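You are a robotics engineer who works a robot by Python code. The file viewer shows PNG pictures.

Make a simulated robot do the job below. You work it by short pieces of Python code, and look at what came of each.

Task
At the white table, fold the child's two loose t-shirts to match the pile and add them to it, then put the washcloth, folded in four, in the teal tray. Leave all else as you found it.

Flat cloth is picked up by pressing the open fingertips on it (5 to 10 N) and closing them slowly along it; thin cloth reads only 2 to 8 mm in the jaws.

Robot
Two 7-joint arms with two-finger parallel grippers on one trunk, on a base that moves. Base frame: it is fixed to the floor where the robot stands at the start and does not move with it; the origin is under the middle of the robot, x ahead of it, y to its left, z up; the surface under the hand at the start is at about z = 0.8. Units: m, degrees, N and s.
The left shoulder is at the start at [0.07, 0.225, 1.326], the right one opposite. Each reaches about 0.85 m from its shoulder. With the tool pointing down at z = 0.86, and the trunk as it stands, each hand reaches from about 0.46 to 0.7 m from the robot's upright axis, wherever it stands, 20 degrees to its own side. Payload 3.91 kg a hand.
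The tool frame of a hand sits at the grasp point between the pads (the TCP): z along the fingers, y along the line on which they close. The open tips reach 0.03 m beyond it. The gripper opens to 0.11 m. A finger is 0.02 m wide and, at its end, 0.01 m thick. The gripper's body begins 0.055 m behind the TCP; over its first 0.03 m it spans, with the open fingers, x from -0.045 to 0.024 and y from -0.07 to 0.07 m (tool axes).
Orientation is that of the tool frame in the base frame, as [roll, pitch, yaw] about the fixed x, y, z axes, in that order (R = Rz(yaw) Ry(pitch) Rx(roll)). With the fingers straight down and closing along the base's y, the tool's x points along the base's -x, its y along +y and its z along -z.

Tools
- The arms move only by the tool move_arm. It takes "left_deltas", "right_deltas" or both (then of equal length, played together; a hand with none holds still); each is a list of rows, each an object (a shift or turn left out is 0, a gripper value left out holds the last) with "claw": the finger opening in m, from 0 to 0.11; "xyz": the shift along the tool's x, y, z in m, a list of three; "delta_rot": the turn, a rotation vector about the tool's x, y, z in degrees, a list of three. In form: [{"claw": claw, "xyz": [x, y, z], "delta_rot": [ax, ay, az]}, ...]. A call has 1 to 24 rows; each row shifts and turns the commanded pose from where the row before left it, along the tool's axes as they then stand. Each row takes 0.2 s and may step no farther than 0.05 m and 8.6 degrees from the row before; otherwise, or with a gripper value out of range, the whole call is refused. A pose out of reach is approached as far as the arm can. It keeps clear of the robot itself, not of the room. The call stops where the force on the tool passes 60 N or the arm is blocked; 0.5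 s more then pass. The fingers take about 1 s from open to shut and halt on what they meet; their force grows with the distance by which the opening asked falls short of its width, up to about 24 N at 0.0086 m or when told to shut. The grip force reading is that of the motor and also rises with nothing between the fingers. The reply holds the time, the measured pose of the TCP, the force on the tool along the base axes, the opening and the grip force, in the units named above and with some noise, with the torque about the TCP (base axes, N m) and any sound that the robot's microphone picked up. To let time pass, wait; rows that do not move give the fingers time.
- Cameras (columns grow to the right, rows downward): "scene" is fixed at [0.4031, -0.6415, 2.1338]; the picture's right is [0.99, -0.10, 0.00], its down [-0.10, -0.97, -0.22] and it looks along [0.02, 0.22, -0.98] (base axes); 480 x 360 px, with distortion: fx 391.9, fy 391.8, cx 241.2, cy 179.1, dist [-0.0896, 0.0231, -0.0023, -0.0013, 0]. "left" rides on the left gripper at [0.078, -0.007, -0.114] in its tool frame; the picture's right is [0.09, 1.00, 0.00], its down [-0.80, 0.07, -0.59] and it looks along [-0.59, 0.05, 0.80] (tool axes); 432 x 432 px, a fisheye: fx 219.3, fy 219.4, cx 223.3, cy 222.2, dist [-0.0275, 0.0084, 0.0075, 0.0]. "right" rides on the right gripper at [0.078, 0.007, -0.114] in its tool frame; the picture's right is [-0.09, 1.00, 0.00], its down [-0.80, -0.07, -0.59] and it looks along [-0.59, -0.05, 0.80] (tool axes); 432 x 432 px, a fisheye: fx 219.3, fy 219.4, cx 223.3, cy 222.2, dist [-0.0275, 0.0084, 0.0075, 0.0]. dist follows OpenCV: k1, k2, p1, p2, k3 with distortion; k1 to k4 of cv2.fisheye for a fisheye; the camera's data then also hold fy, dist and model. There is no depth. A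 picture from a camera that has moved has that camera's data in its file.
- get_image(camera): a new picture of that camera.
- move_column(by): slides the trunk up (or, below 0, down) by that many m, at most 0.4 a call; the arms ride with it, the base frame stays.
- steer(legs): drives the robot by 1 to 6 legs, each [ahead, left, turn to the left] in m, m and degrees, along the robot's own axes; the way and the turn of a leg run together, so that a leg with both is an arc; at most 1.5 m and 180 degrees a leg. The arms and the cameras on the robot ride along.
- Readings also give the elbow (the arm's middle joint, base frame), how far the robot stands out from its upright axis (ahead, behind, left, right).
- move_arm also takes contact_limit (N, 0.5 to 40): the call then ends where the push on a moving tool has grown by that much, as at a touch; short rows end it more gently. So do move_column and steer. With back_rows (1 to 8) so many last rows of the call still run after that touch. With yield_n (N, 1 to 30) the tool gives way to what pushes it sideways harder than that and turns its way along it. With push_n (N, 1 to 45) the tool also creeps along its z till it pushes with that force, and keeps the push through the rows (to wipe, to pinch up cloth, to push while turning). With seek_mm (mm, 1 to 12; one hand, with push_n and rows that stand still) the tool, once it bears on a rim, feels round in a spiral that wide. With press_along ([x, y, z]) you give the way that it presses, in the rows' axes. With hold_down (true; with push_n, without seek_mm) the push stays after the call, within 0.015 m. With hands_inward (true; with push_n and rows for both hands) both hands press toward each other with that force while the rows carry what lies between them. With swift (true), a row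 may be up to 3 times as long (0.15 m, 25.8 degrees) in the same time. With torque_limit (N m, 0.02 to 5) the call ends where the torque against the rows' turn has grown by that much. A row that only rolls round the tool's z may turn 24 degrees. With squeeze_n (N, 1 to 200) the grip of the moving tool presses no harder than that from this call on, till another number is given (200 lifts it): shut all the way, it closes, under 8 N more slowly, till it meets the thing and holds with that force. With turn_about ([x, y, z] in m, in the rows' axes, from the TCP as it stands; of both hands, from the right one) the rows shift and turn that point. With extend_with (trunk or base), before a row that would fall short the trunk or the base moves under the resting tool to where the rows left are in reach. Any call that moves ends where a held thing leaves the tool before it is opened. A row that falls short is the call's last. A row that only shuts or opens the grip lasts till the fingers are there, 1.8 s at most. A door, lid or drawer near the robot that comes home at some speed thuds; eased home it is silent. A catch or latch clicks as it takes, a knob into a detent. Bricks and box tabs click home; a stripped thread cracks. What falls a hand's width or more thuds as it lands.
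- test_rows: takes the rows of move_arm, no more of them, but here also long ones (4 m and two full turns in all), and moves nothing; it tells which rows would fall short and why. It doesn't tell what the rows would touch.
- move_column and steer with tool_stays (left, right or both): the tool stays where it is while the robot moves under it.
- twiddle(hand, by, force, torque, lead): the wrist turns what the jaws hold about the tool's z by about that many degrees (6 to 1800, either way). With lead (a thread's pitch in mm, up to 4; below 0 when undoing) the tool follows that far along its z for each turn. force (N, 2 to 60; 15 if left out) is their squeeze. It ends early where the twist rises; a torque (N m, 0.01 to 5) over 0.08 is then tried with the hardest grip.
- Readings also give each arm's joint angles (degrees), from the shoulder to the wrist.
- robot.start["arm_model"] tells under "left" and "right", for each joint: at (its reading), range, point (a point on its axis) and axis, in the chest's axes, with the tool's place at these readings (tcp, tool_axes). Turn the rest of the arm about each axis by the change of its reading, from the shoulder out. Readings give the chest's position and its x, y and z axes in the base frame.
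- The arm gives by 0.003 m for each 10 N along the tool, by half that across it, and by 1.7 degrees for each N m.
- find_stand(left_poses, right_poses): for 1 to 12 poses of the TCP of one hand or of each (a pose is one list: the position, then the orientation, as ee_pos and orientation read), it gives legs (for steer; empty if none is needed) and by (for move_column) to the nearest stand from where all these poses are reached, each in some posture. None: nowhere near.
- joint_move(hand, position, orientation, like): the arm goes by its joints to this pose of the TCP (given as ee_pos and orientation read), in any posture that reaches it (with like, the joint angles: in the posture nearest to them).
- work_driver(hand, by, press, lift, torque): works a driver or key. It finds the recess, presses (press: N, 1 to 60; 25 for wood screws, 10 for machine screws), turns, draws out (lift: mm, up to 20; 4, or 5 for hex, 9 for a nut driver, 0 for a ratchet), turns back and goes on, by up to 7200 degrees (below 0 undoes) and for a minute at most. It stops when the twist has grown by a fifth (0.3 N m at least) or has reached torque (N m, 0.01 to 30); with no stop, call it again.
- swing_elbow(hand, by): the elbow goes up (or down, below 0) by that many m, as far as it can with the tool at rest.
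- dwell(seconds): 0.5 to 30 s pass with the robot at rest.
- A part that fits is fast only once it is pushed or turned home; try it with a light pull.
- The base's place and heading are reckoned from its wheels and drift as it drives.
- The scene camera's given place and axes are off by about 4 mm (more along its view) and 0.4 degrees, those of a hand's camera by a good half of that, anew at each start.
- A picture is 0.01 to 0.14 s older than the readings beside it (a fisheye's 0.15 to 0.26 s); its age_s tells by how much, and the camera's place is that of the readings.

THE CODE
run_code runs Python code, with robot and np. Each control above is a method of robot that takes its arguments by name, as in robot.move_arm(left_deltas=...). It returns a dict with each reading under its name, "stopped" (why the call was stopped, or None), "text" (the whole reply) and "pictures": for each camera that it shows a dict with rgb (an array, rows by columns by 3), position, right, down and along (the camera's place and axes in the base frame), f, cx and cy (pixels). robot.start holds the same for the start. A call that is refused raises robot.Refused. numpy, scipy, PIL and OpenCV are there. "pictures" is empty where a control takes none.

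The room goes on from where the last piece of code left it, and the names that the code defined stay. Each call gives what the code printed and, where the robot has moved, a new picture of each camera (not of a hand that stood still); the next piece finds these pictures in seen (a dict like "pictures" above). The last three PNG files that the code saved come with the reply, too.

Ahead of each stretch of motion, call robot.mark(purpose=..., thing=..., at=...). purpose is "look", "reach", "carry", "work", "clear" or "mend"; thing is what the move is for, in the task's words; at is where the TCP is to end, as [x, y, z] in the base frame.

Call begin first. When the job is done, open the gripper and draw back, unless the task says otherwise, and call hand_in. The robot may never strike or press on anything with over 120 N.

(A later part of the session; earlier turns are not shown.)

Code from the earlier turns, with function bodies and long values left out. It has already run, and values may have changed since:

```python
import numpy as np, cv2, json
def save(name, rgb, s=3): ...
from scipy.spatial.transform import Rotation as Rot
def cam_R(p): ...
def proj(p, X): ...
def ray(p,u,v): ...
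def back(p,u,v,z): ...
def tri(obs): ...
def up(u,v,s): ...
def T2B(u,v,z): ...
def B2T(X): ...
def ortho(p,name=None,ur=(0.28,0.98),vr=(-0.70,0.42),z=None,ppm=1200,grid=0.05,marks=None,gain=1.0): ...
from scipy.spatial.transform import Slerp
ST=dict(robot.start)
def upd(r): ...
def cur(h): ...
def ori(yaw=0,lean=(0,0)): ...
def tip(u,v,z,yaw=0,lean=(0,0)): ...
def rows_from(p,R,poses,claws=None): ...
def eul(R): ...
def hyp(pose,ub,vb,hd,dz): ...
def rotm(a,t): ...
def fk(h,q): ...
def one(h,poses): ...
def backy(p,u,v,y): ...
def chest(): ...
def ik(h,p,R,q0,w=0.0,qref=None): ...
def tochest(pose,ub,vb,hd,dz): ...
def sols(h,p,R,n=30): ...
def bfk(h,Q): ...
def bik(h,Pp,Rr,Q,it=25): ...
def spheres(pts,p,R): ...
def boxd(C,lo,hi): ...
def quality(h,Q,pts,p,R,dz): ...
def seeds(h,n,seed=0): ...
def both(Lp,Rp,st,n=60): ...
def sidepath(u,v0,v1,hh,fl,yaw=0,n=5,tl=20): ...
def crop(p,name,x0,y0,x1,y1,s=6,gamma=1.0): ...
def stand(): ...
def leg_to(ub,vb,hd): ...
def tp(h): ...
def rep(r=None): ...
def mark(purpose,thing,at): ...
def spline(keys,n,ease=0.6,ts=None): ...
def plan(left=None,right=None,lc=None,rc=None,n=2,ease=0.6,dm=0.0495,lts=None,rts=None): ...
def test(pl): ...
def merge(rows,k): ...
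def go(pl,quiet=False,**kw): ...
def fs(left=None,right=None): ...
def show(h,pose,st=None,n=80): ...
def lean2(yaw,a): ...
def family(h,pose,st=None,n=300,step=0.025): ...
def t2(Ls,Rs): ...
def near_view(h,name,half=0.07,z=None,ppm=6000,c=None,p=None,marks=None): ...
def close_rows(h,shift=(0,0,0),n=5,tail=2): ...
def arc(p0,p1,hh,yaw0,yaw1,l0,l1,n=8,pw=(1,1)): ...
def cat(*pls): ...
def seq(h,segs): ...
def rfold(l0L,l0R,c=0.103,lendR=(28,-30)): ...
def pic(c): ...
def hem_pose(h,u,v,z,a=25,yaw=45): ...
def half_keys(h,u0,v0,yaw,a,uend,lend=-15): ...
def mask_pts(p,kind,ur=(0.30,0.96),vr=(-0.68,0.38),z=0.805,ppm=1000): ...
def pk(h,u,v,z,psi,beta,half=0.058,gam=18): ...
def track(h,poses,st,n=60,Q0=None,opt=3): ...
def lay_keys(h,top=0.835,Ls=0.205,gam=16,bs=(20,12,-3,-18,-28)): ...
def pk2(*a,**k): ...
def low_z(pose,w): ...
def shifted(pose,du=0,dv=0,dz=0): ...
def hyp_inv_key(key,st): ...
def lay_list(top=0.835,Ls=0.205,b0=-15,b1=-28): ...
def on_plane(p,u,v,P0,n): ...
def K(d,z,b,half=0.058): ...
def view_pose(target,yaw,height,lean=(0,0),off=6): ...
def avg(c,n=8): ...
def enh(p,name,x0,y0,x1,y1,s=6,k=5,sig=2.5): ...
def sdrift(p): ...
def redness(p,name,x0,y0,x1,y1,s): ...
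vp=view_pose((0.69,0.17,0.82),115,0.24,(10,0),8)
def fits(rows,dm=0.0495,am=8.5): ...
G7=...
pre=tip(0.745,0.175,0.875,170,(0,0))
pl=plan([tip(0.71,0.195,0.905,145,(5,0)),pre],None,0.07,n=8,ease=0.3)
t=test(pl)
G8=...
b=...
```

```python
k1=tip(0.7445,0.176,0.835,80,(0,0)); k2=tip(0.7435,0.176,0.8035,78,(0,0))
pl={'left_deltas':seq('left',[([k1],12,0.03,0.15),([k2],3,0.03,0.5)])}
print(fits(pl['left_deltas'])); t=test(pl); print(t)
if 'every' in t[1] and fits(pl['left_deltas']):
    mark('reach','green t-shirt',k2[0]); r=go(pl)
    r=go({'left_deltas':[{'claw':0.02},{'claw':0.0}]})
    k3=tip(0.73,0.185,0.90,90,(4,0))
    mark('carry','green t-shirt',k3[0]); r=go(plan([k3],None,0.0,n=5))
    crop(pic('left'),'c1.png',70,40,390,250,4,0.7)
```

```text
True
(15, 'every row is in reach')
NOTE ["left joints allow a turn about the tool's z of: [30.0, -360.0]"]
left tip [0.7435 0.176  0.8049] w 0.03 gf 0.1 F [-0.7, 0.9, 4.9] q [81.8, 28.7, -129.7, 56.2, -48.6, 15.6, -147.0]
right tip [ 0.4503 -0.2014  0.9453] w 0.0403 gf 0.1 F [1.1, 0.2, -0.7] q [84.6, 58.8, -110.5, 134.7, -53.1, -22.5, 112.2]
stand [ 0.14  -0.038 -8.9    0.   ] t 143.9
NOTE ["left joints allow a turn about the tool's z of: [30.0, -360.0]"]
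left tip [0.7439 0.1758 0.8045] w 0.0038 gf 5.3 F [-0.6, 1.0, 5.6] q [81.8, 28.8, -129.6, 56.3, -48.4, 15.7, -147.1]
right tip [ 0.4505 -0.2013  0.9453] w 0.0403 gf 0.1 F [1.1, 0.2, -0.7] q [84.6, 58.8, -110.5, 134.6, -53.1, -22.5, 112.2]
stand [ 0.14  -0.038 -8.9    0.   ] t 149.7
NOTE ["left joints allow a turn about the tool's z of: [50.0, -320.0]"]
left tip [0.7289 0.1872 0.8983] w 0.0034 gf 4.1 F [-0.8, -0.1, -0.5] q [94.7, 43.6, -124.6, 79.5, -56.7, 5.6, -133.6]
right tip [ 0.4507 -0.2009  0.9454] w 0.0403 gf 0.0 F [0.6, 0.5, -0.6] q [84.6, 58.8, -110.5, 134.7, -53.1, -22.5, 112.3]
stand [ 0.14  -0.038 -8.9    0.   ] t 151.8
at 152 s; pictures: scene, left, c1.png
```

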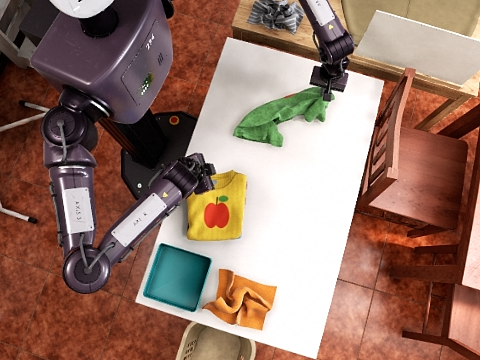

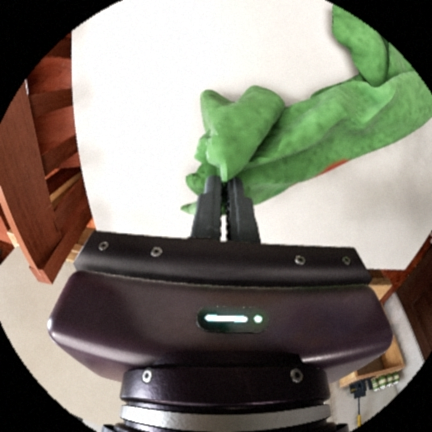

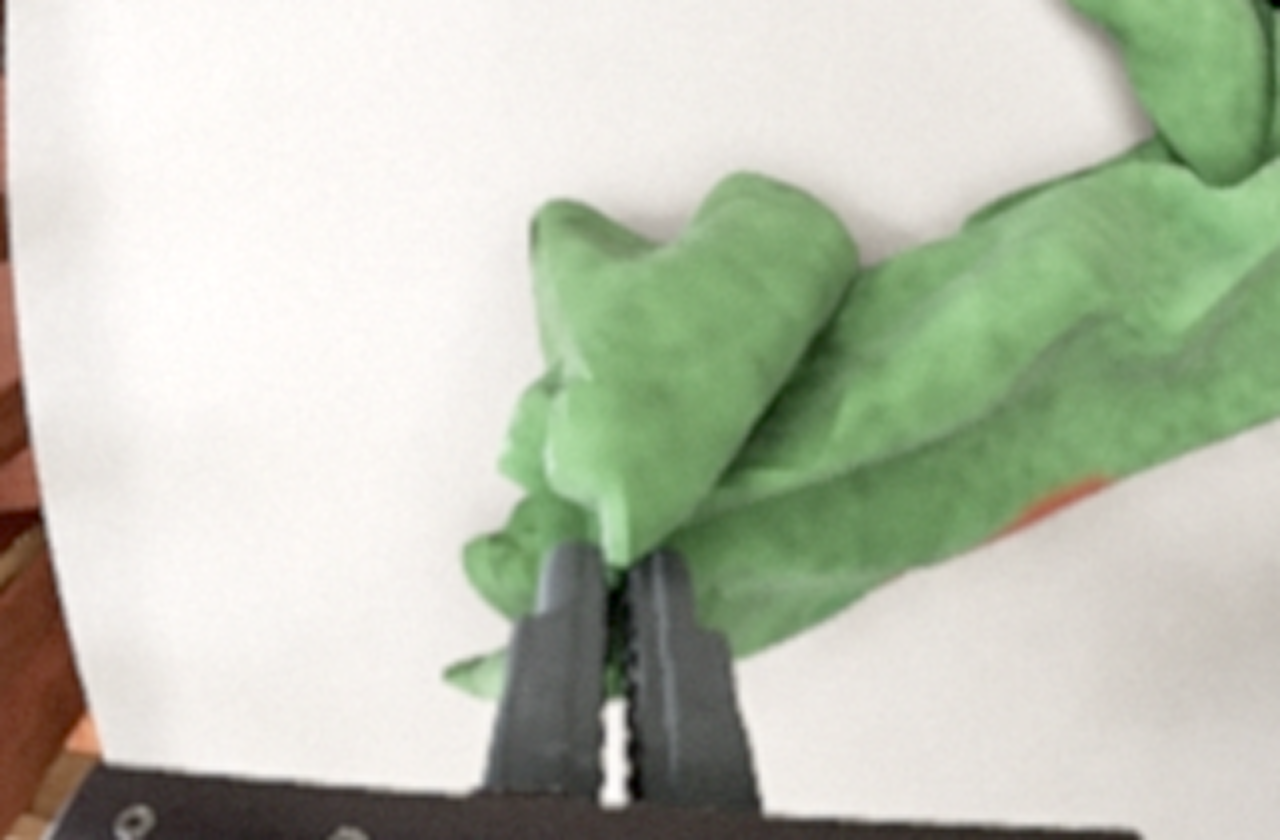

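```python
Lk=[tip(0.70,0.17,1.02,135,(8,0)),tip(0.645,0.12,1.15,200,(12,-8)),tip(0.60,0.075,1.24,268,(12,-20))]
Rk=[tip(0.50,-0.17,0.96,60,(8,28)),tip(0.56,-0.135,0.965,85,(5,42))]
pl=plan(Lk,Rk,0.0,0.07,n=22,ease=0.25); t=test(pl); print(t)
if 'every' in t[1]:
    mark('carry','green t-shirt',Lk[-1][0]); r=go(pl)
    S9=avg('scene',4); crop(S9,'c1.png',210,20,360,170,7,0.8)
    R9=avg('right',4); crop(R9,'c2.png',70,60,390,270,4,0.7)
```

```text
(25, 'every row is in reach')
NOTE ["left joints allow a turn about the tool's z of: [250.0, -100.0]", "right joints allow a turn about the tool's z of: [130.0, -240.0]"]
left tip [0.6003 0.0757 1.2399] w 0.0034 gf 3.2 F [0.6, 1.6, -2.0] q [140.2, 63.6, -109.3, 123.0, -75.5, 28.2, 72.5]
right tip [ 0.5593 -0.1359  0.9651] w 0.0703 gf 0.0 F [-1.0, 1.7, -0.2] q [82.3, 50.3, -107.4, 108.2, -35.0, 13.3, 53.0]
stand [ 1.4e-01 -3.8e-02 -8.9e+00  1.0e-03] t 159.3
at 161 s; pictures: scene, right, left, c1.png, c2.png
```

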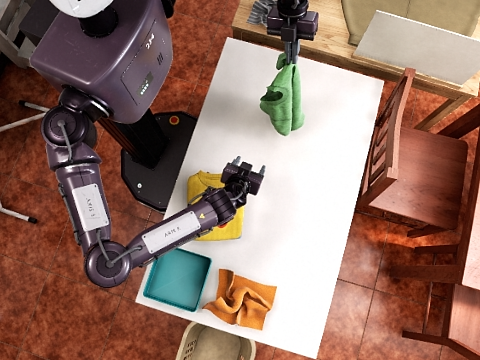

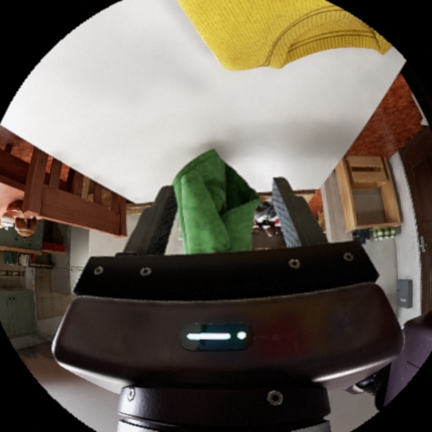

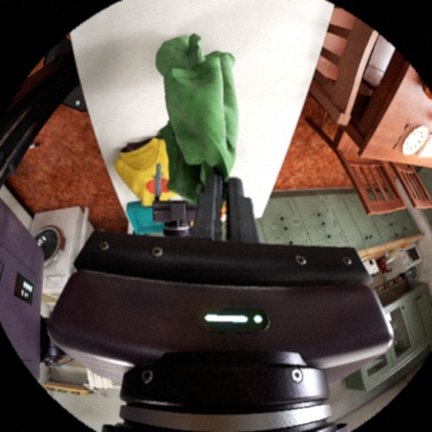

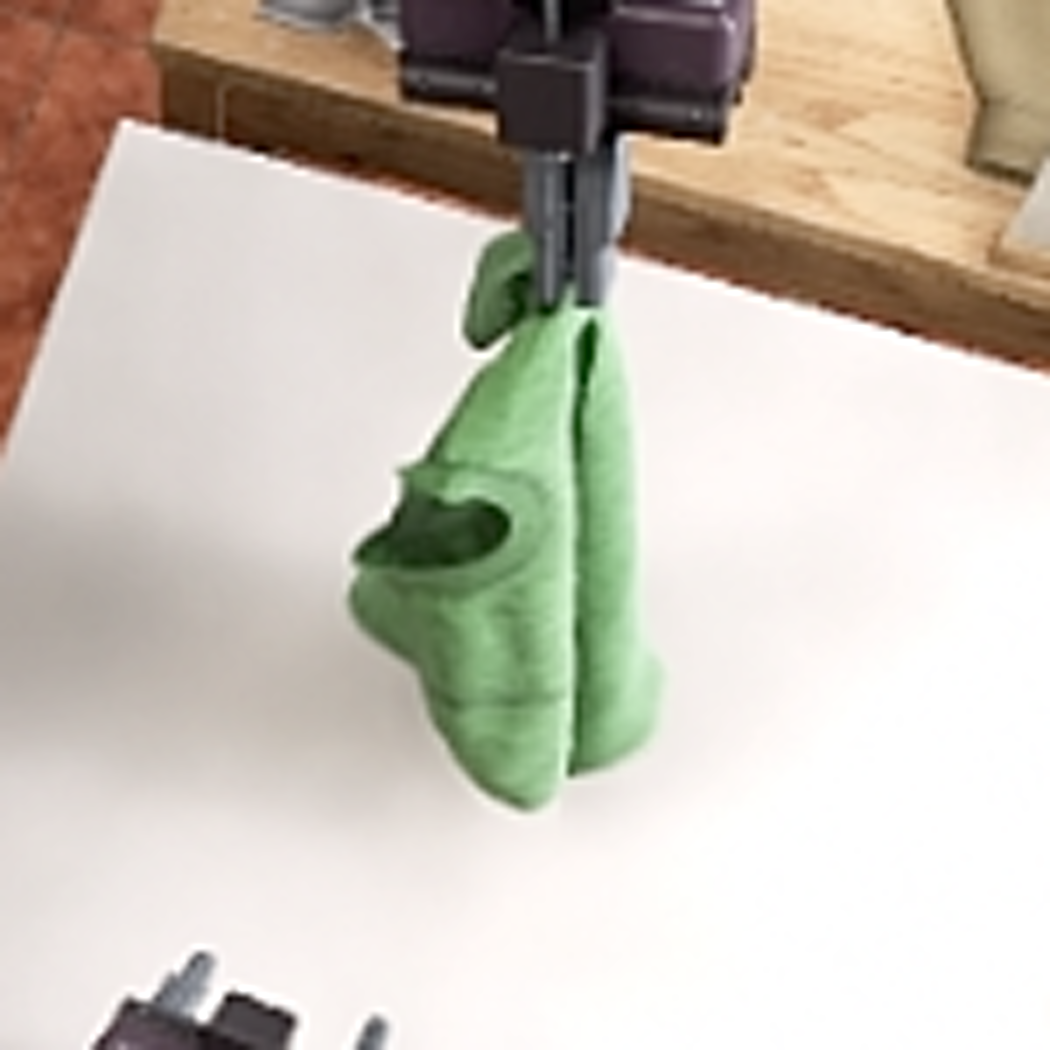

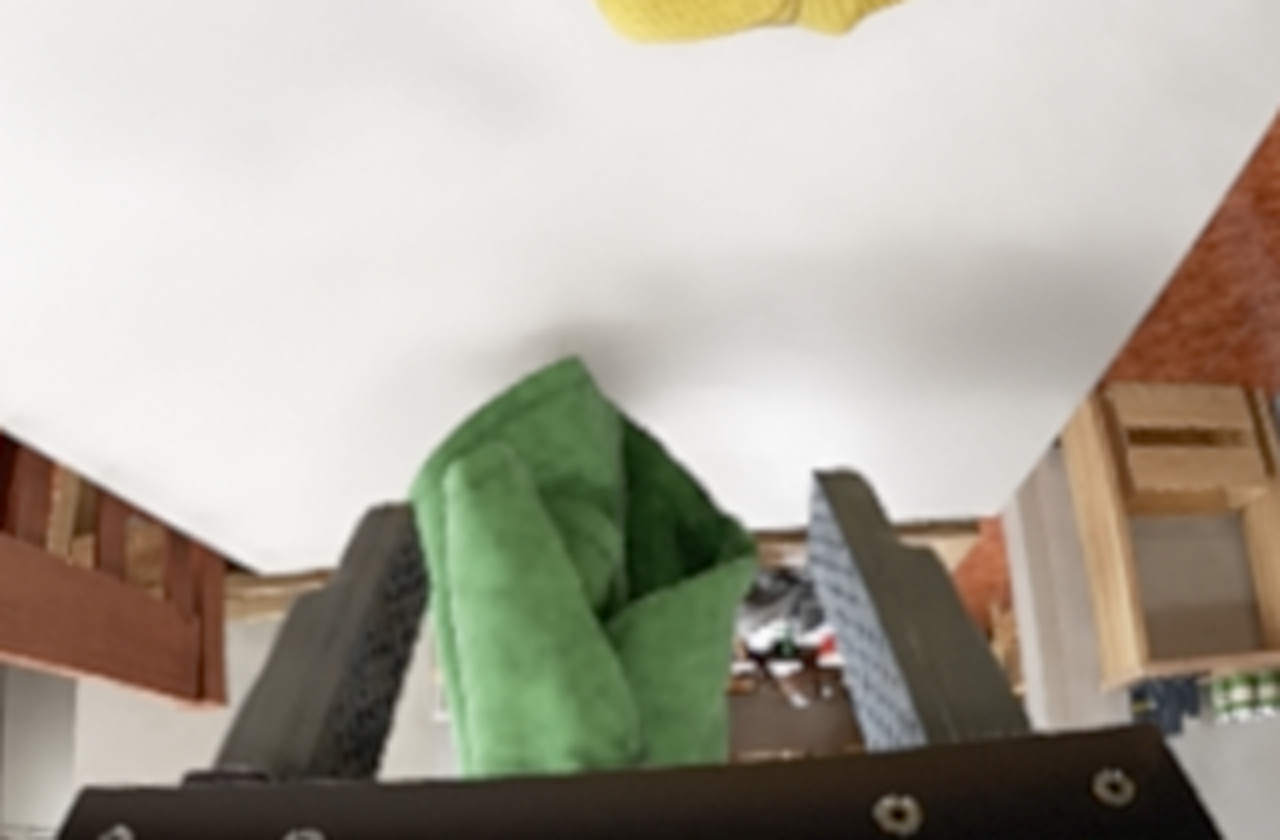

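```python
enh(S9,'c1.png',250,45,320,145,11,k=2,sig=1.5)
def on_sphere(p,u,v,C,rad):
    w=ray(p,u,v); o=np.array(p['position'],float); b=(C-o)@w; d2=((C-o)@(C-o))-b*b
    return o+w*(b+np.sqrt(max(rad*rad-d2,0)))
C0=T2B(*tp('left'))
print('check tip px',proj(sdrift(S9),C0))
for nm,px,rads in (('upper collar',(267,87),(0.09,0.10)),('lower collar',(260.5,100.5),(0.17,0.19)),('bulge',(260,106),(0.21,0.23)),('shoulder',(270.5,119),(0.24,0.26,0.28)),('armhole mid',(290,120.5),(0.26,0.28)),('sleeve end',(285,135),(0.36,0.39))):
    print(nm,[B2T(on_sphere(sdrift(S9),*px,C0,a)).round(3) for a in rads])
print('sleeve end',B2T(tri([(sdrift(S9),285,135),(R9,192,171)])[0]))
```

```text
check tip px [293.16991298  62.69376139]
upper collar [array([0.552, 0.012, 1.198]), array([0.55 , 0.026, 1.169])]
lower collar [array([0.539, 0.017, 1.093]), array([0.537, 0.028, 1.067])]
bulge [array([0.539, 0.02 , 1.047]), array([0.537, 0.03 , 1.024])]
shoulder [array([0.578, 0.003, 1.012]), array([0.577, 0.012, 0.989]), array([0.577, 0.021, 0.966])]
armhole mid [array([0.637, 0.026, 0.987]), array([0.637, 0.035, 0.965])]
sleeve end [array([0.636, 0.012, 0.887]), array([0.636, 0.024, 0.855])]
sleeve end [0.63380043 0.0191274  0.87012595]
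at 161 s; pictures: c1.png
```

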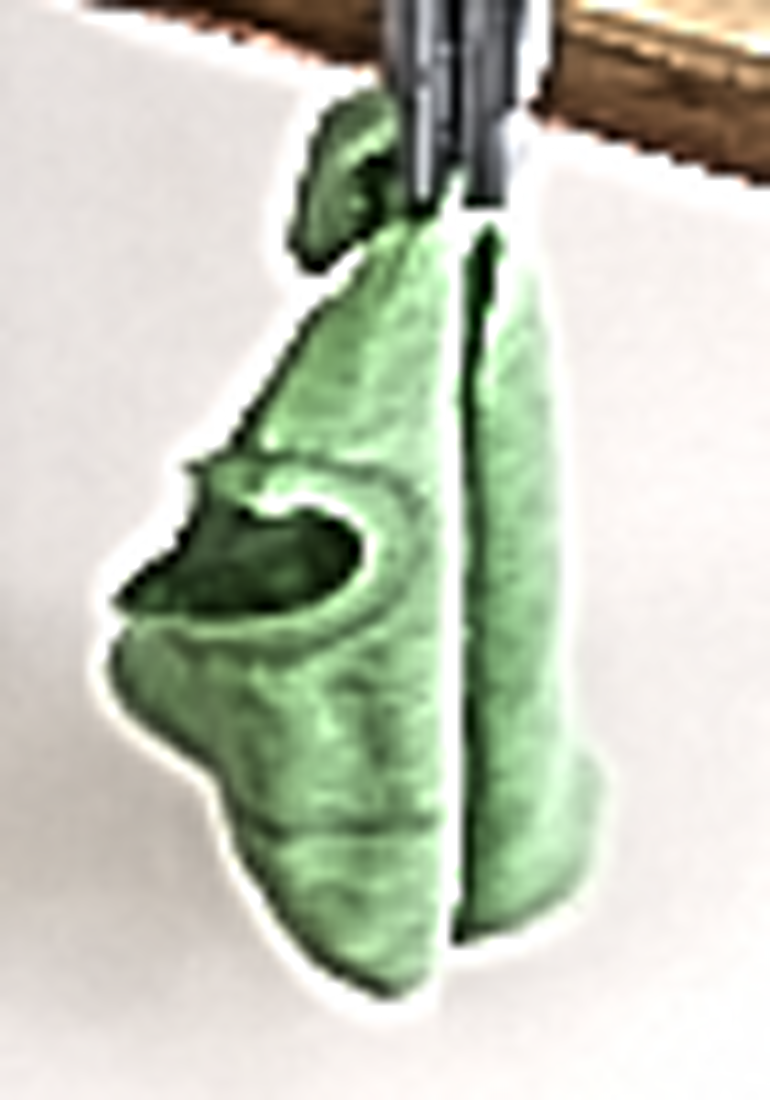

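```python
def aimed(pt,yaw,a,back=0.0):
    p,R=tip(*pt,yaw,lean2(yaw,a)); return p-R[:,2]*back,R
pre=aimed((0.572,0.010,0.985),32,62,0.07)
pl=plan(None,[pre],None,0.06,n=6); t=test(pl); print(t)
if 'every' in t[1]:
    mark('reach','green t-shirt',pre[0]); r=go(pl)
    R10=avg('right',8); S10=avg('scene',6); enh(R10,'c1.png',110,60,350,260,5,k=2.5); enh(S10,'c2.png',240,45,320,150,10,k=2,sig=1.5)
```

```text
(9, 'every row is in reach')
NOTE ["right joints allow a turn about the tool's z of: [170.0, -250.0]"]
left tip [0.6002 0.0756 1.24  ] w 0.0034 gf 3.5 F [-0.3, 1.9, -1.0] q [140.1, 63.5, -109.3, 122.8, -75.5, 28.2, 72.3]
right tip [ 0.5206 -0.0217  1.0173] w 0.0604 gf 0.1 F [-0.4, 2.9, -1.3] q [53.2, 36.6, -114.1, 130.5, 42.9, -52.6, 38.4]
stand [ 1.4e-01 -3.8e-02 -8.9e+00  1.0e-03] t 163.4
at 163 s; pictures: scene, right, c1.png, c2.png
```

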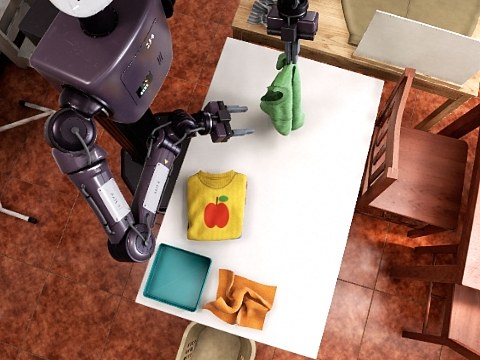

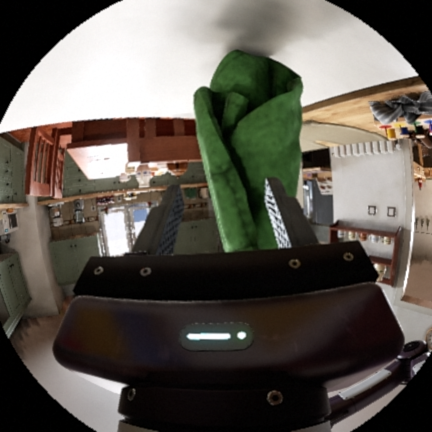

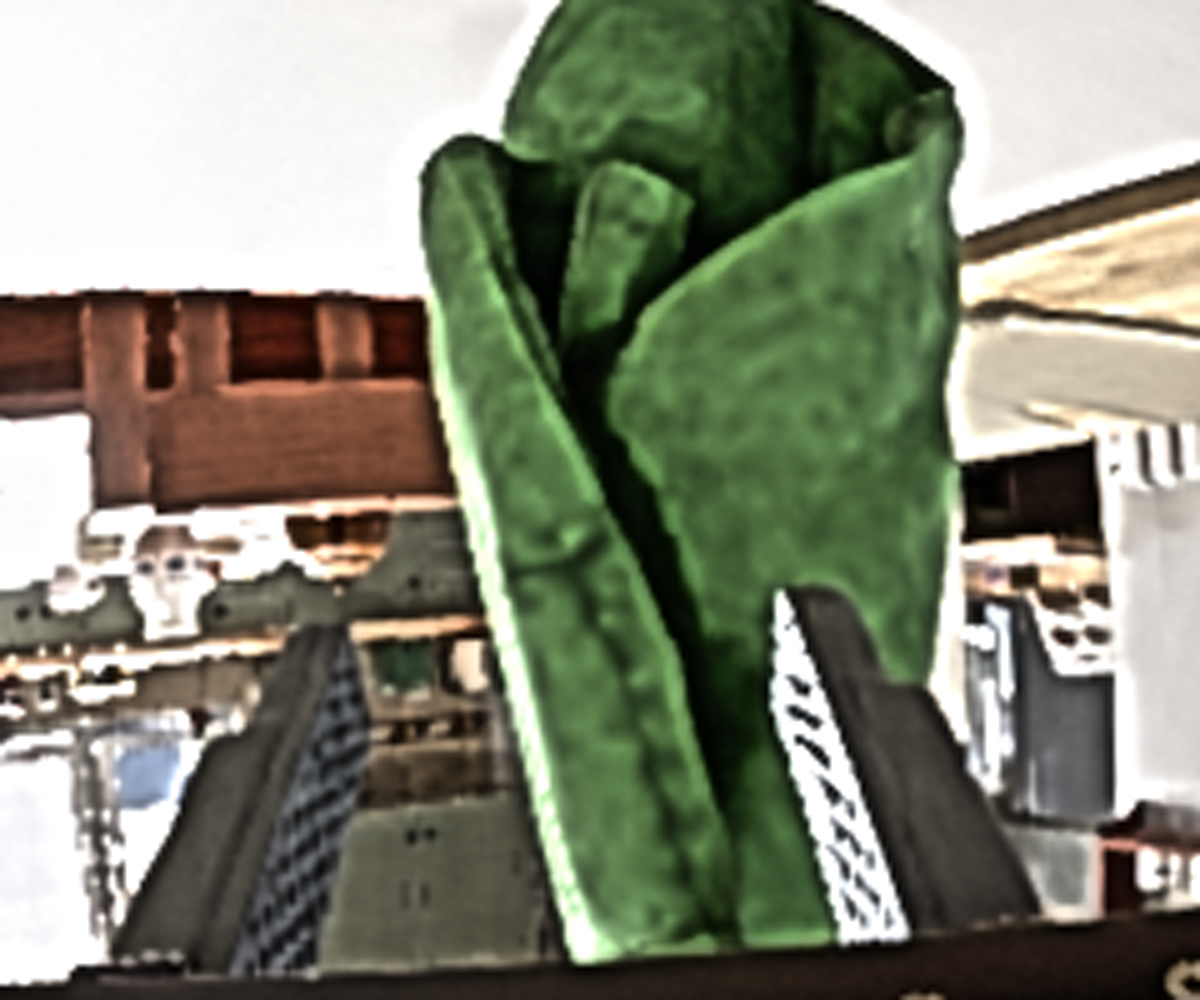

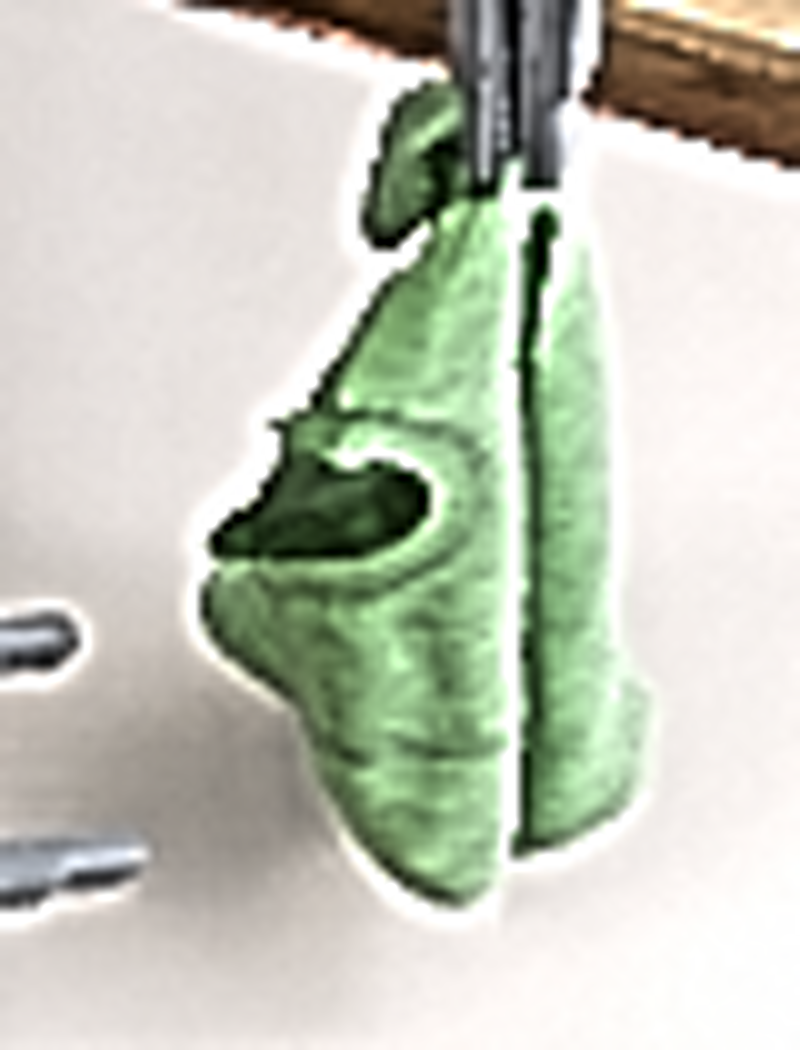

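```python
for a,b in (((271.3,118.5),(226,169)),((270.5,117),(229,165)),((290,119.5),(211,174)),((285.5,135),(203,87))):
    X,e=tri([(sdrift(S10),*a),(R10,*b)]); print(B2T(X).round(4),np.round(e,4),np.linalg.norm(X-C0).round(3))
p0,Rr=cur('right'); w=ST['right_width']
for s in(-1,1): print('finger px',proj(sdrift(S10),p0+Rr@np.array([0,s*(w/2+0.004),0.03])))
```

```text
[0.5787 0.0144 0.9945] [0.002 0.002] 0.254
[0.5755 0.0183 0.991 ] [0.0005 0.0005] 0.257
[0.6357 0.0265 0.995 ] [0.0004 0.0004] 0.252
[0.6372 0.0221 0.8664] [0.002 0.002] 0.379
finger px [252.98536249 130.86767124]
finger px [247.06959274 110.31766466]
at 163 s; pictures: none, as the robot has not moved
```

```python
for yaw,a in ((20,72),(26,68),(32,62)):
    g=aimed((0.596,0.019,0.990),yaw,a); m=aimed((0.596,0.019,0.990),yaw,a,0.04)
    pl={'right_deltas':seq('right',[([m],4,0.042,0.2),([g],3,0.042,0.5)])}; t=test(pl); print(t,fits(pl['right_deltas']))
    if 'every' in t[1]:
        mark('reach','green t-shirt',g[0]); r=go(pl,quiet=True)
        crop(pic('right'),'c1.png',110,60,350,260,4,0.6)
        r=go({'right_deltas':[{'claw':0.0}]})
        crop(pic('right'),'c2.png',110,60,350,260,4,0.6)
        break
```

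```text
(7, 'every row is in reach') True
NOTE ["right joints allow a turn about the tool's z of: [190.0, -260.0]"]
NOTE ["right joints allow a turn about the tool's z of: [190.0, -260.0]"]
left tip [0.6003 0.0762 1.24  ] w 0.0034 gf 3.7 F [0.4, 1.5, -1.0] q [140.2, 63.4, -109.2, 122.7, -75.6, 28.4, 72.3]
right tip [0.5958 0.019  0.99  ] w 0.0027 gf 24.2 F [-1.6, 3.8, -0.7] q [43.5, 18.0, -109.2, 106.1, 61.3, -47.0, 30.2]
stand [ 0.14  -0.038 -8.9   -0.   ] t 167.6
at 168 s; pictures: scene, right, c1.png, c2.png
```

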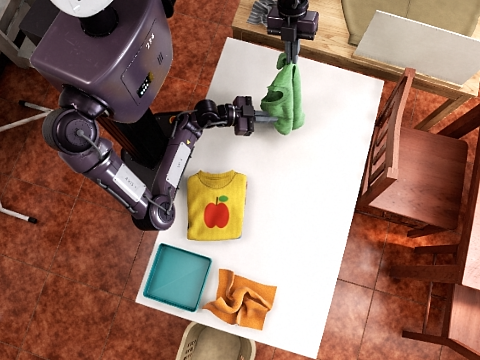

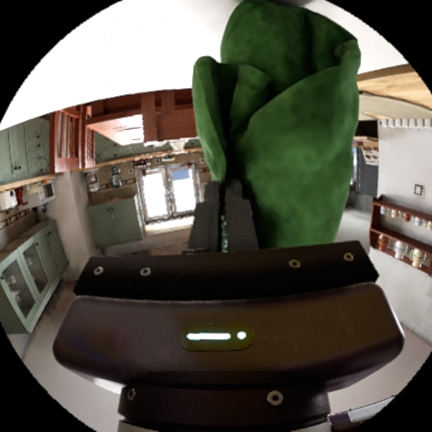

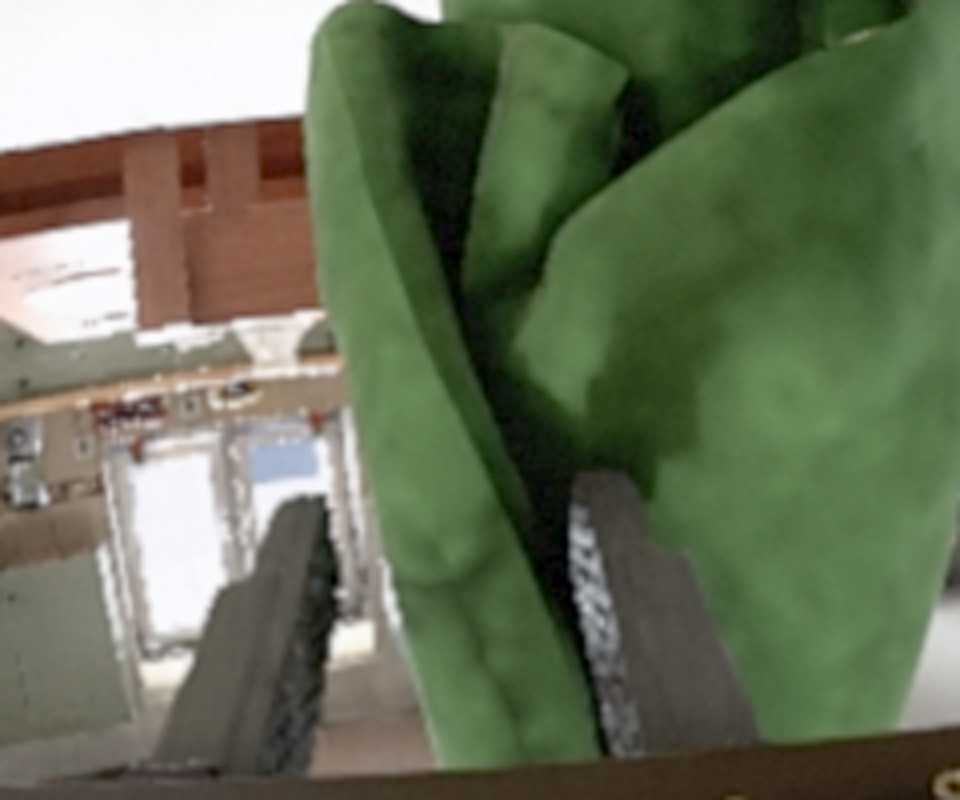

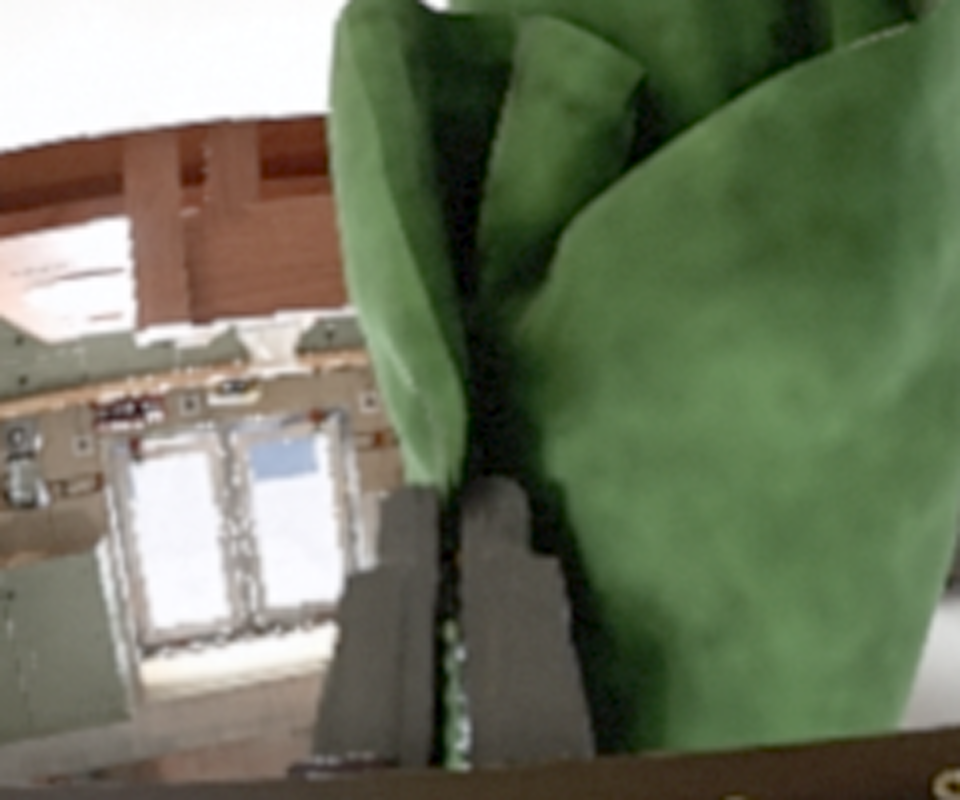

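```python
def slerp_vec(a,b,s):
    a=a/np.linalg.norm(a); b=b/np.linalg.norm(b); om=np.arccos(a@b); return (np.sin((1-s)*om)*a+np.sin(s*om)*b)/np.sin(om)
def spread_keys(Lt,gam,beta,dist=0.245,n=4):
    L0=tp('left'); R0_=tp('right'); RL=pk('left',0,0,0,0,beta,gam=gam)[1]; RR=pk('right',0,0,0,0,beta,gam=gam)[1]
    sl=Slerp([0,1],Rot.from_matrix([cur('left')[1],RL])); sr=Slerp([0,1],Rot.from_matrix([cur('right')[1],RR]))
    Lk=[];Rk=[]
    for s in np.arange(1,n+1)/n:
        l=L0+(np.array(Lt)-L0)*s; d=slerp_vec(R0_-L0,np.array([0,-1.,0]),s)*(dist-0.015*np.sin(np.pi*s))
        A=sl(s).as_matrix(); Bm=sr(s).as_matrix()
        Lk.append((T2B(*l)-0.03*A[:,2],A)); Rk.append((T2B(*(l+d))-0.03*Bm[:,2],Bm))
    return Lk,Rk
for u,gam,beta in ((0.50,45,10),(0.50,55,20),(0.54,45,10),(0.54,55,25),(0.5,60,40)):
    Lk,Rk=spread_keys((u,0.235,1.26),gam,beta)
    pl=plan(Lk,Rk,n=16,lts=np.arange(5),rts=np.arange(5)); t=test(pl); print(u,gam,beta,t)
    if 'every' in t[1]:
        mark('work','green t-shirt',Rk[-1][0]); r=go(pl)
        crop(pic('scene'),'c1.png',170,0,350,150,6,0.8)
        break
```

```text
0.5 45 10 (16, 'left hand would fall short: row 8, 9, 10, 11, 12, 13, 14, 15, 16 (row 8: joint 1, 5 at its end (1 is at the shoulder); short by 0.009 m and 1.0 degrees; another posture of the arm reaches the last pose; with extend_with the robot looks for a place from which the rows are in reach)')
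0.5 55 20 (16, 'every row is in reach')
NOTE ["left joints allow a turn about the tool's z of: [200.0, -140.0]", "right joints allow a turn about the tool's z of: [90.0, -260.0]"]
left tip [0.4995 0.2346 1.2596] w 0.0034 gf 3.4 F [0.1, -0.5, 0.9] q [112.4, 118.2, -78.0, 123.7, -83.2, 56.3, 24.0]
right tip [ 0.4997 -0.0099  1.2602] w 0.0027 gf 23.9 F [-1.7, 1.7, -2.5] q [103.4, 50.6, -82.9, 133.6, -37.4, 12.0, 80.1]
stand [ 0.14  -0.038 -8.9    0.   ] t 172.1
at 173 s; pictures: scene, right, left, c1.png
```

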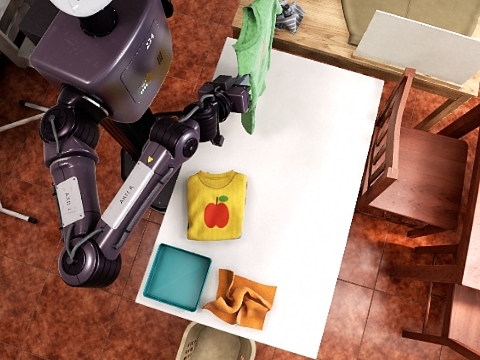

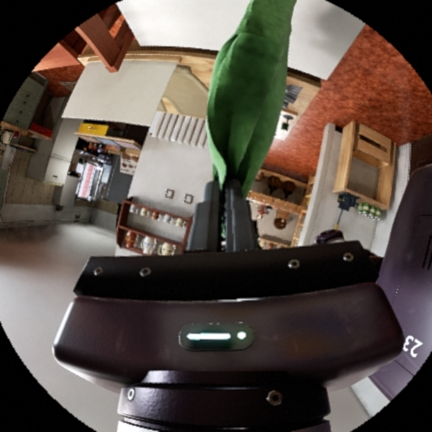

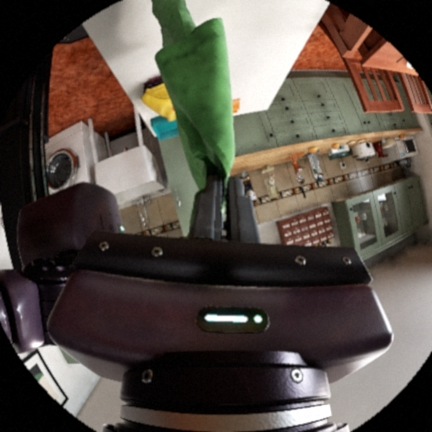

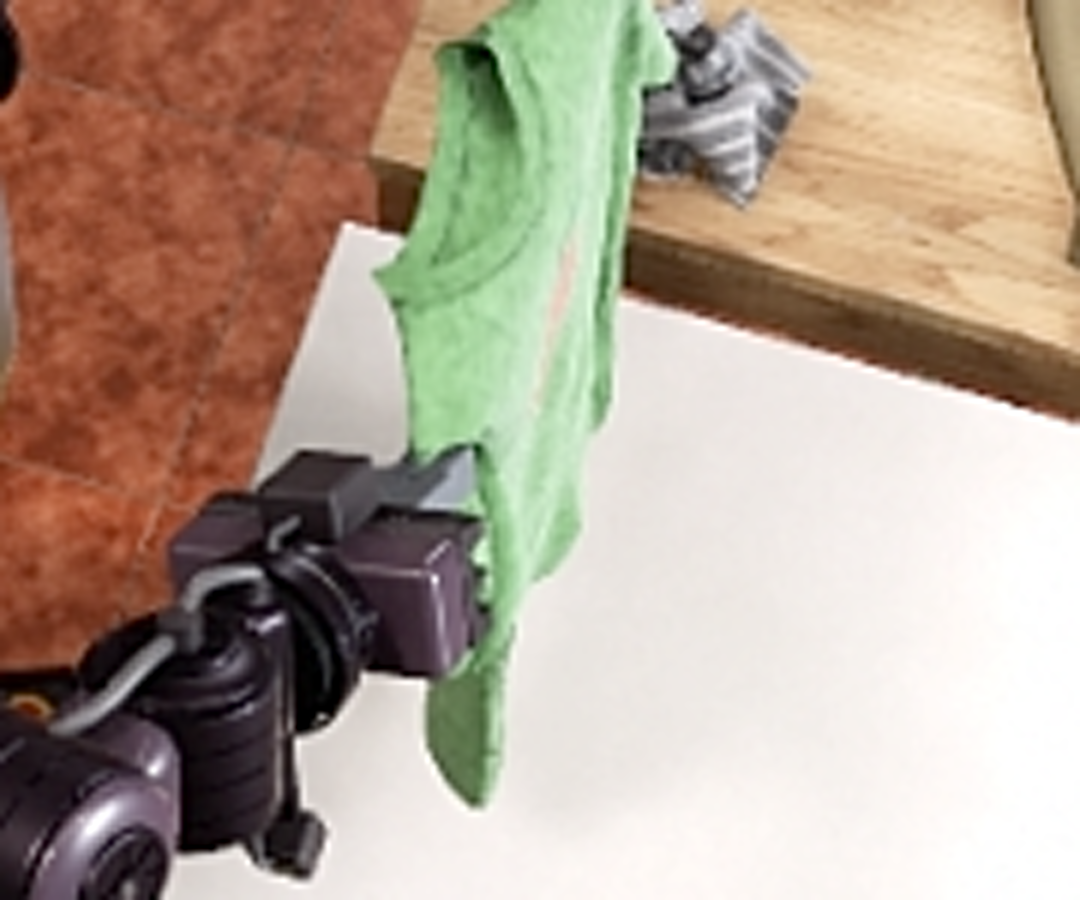

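```python
VC=0.112
def hk(u,z,b,g,half=0.1225): return [pk(h,u,VC,z,0,b,half=half,gam=g) for h in('left','right')]
path=[(0.42,1.25,12,55),(0.335,1.215,5,52),(0.35,1.15,3,48),(0.45,1.04,5,40),(0.56,0.93,5,32)]
for ub in (0.0,0.03,0.06):
    st=(ub,VC,0,0)
    ks=[hk(0.50,1.26,20,55)]+[hk(*k) for k in path]
    print(ub,t2([hyp(k[0],*st) for k in ks],[hyp(k[1],*st) for k in ks]))
```

```text
0.0 every row is in reach
0.03 left hand would fall short: row 3 (row 3: joint 4 at its end (1 is at the shoulder); short by 0.009 m and 1.0 degrees)
0.06 left hand would fall short: row 3, 4 (row 3: joint 4 at its end (1 is at the shoulder); short by 0.045 m and 4.0 degrees) | right hand would fall short: row 3, 4 (row 3: joint 4 at its end (1 is at the shoulder); short by 0.045 m and 4.0 degrees)
at 174 s; pictures: scene
```

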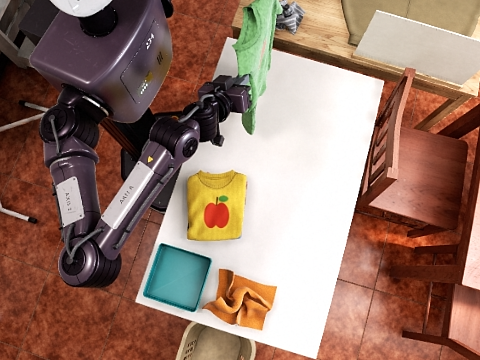

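```python
lg=leg_to(0.0,VC,0); print(lg)
mark('carry','green t-shirt',cur('left')[0])
r=upd(robot.steer(legs=[lg],tool_stays='both')); print([l for l in r['text'].split('\n') if not l.startswith(('left_','right_'))]); rep(r)
print(ST['left_orientation'],ST['right_orientation'])
```

```text
[-0.15089458172125522, 0.13863770426733663, 8.9]
['time_s: 178.7', 'trunk travel left (down, up): [-0.821, 0.119]', 'robot x, y, heading: [0.0446, 0.0978, -23.0]', 'stands out: [0.54, 0.26, 0.57, 0.57]', 'chest position: [0.0476, 0.099, 1.3258]', 'chest axes: [[0.9206, -0.3906, -0.0038], [0.3906, 0.9206, 0.0002], [0.0034, -0.0016, 1.0]]']
left tip [0.5024 0.2305 1.2599] w 0.0034 gf 4.0 F [-0.7, 3.1, 2.2] q [110.5, 72.2, -95.3, 112.4, -43.6, 37.1, 54.1]
right tip [ 0.5015 -0.0141  1.2602] w 0.0027 gf 23.7 F [0.1, 4.1, -1.6] q [102.6, 71.9, -85.8, 111.9, -47.3, 36.3, 52.9]
stand [ 0.003  0.107 -0.2   -0.   ] t 178.7
[147.3, 50.1, 40.9] [-147.7, 50.3, -87.3]
at 179 s; pictures: scene, right, left
```

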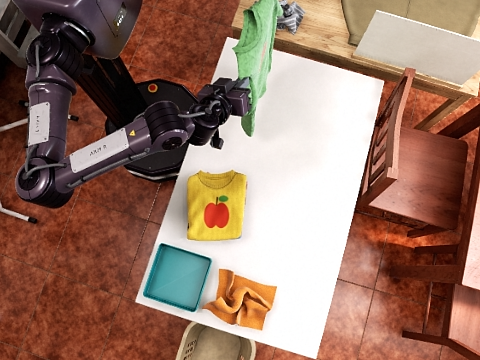

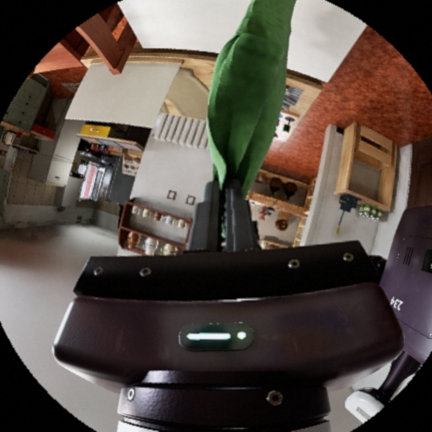

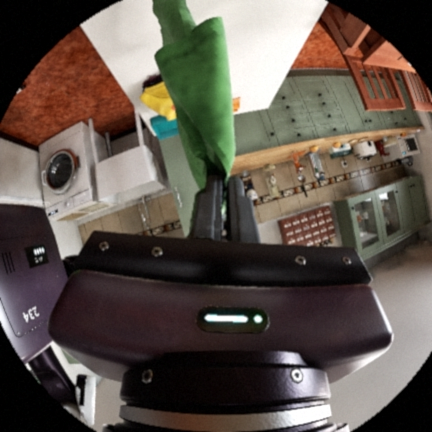

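```python
VC=0.110
path=[(0.42,1.255,14,55),(0.335,1.235,6,52),(0.33,1.19,3,49),(0.375,1.12,3,45),(0.47,1.02,5,38),(0.585,0.915,5,30)]
ks=[hk(*k) for k in path]
pl=plan([k[0] for k in ks],[k[1] for k in ks],n=24,ease=0.4,lts=[0,1,2.1,2.9,3.9,5.3,6.9],rts=[0,1,2.1,2.9,3.9,5.3,6.9]); t=test(pl); print(t)
if 'every' in t[1]:
    mark('carry','green t-shirt',ks[-1][0][0]); r=go(pl)
    ortho(pic('scene'),'o_scene.png',ur=(0.25,0.83),vr=(-0.2,0.38),z=0.805,ppm=1600);
```

```text
(24, 'every row is in reach')
NOTE ["left joints allow a turn about the tool's z of: [240.0, -150.0]", "right joints allow a turn about the tool's z of: [150.0, -240.0]"]
left tip [0.5866 0.2334 0.9154] w 0.0034 gf 3.8 F [-0.9, 1.1, -0.2] q [85.6, 37.0, -113.2, 74.2, -40.0, 23.0, 43.1]
right tip [ 0.585  -0.0118  0.915 ] w 0.0027 gf 24.2 F [-1.2, 0.5, -1.6] q [81.2, 37.2, -105.2, 73.1, -45.7, 19.9, 38.7]
stand [ 0.003  0.107 -0.2    0.   ] t 185.4
at 186 s; pictures: scene, right, left, o_scene.png
```

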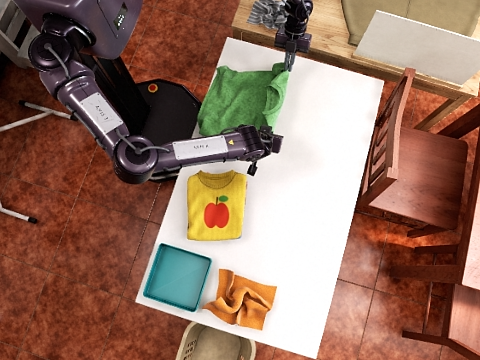

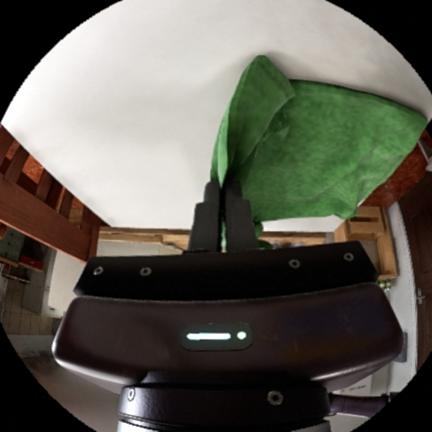

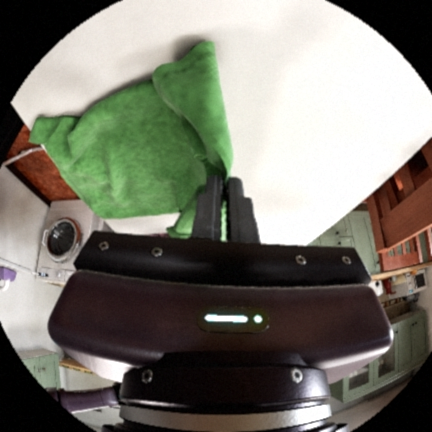

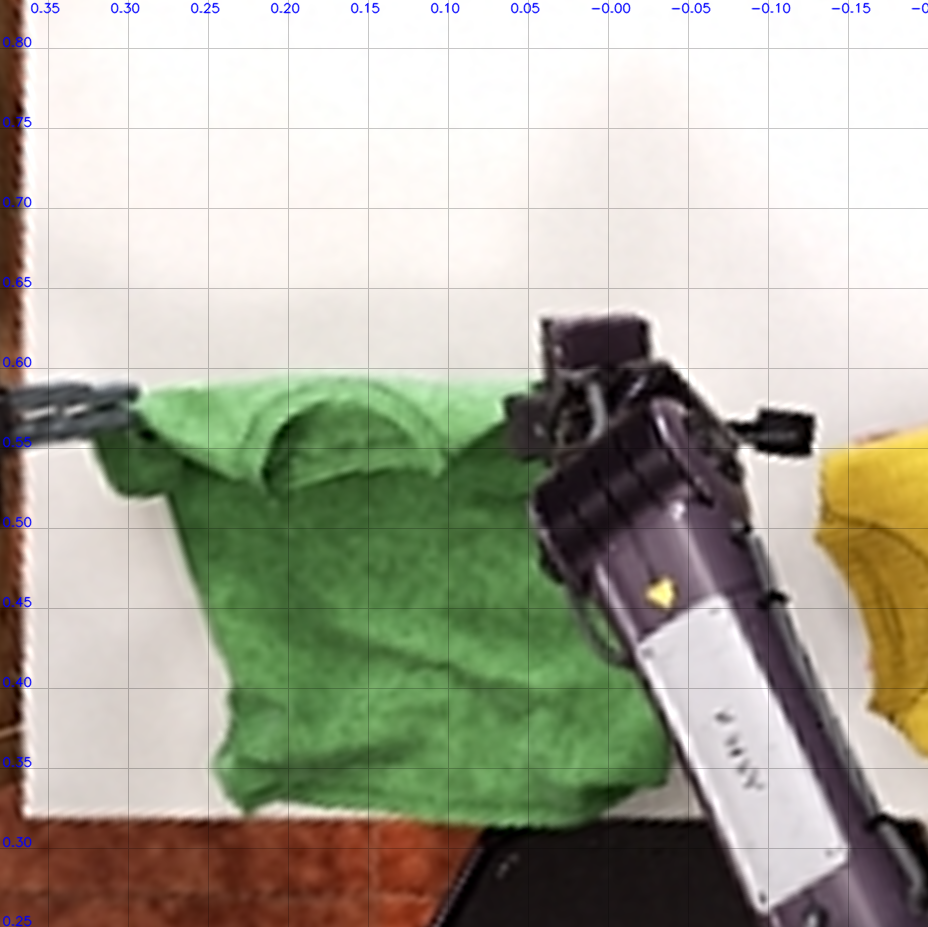

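```python
lg=leg_to(0.15,0.105,0); print(lg)
mark('carry','green t-shirt',T2B(0.73,0.23,0.94))
r=upd(robot.steer(legs=[lg])); rep(r)
ortho(pic('scene'),'o_scene.png',ur=(0.28,0.86),vr=(-0.2,0.38),z=0.805,ppm=1600);
```

```text
[0.14665700881560562, -0.0021320164466731564, 0.2000000000000003]
left tip [0.7374 0.2316 0.9149] w 0.0034 gf 3.9 F [-1.2, 1.6, 1.4] q [85.6, 37.0, -113.2, 74.3, -40.0, 22.9, 43.1]
right tip [ 0.7361 -0.0136  0.9148] w 0.0027 gf 24.5 F [1.2, 1.6, -0.8] q [81.2, 37.2, -105.2, 73.2, -45.7, 19.9, 38.7]
stand [0.15  0.106 0.    0.   ] t 188.2
at 189 s; pictures: scene, right, left, o_scene.png
```

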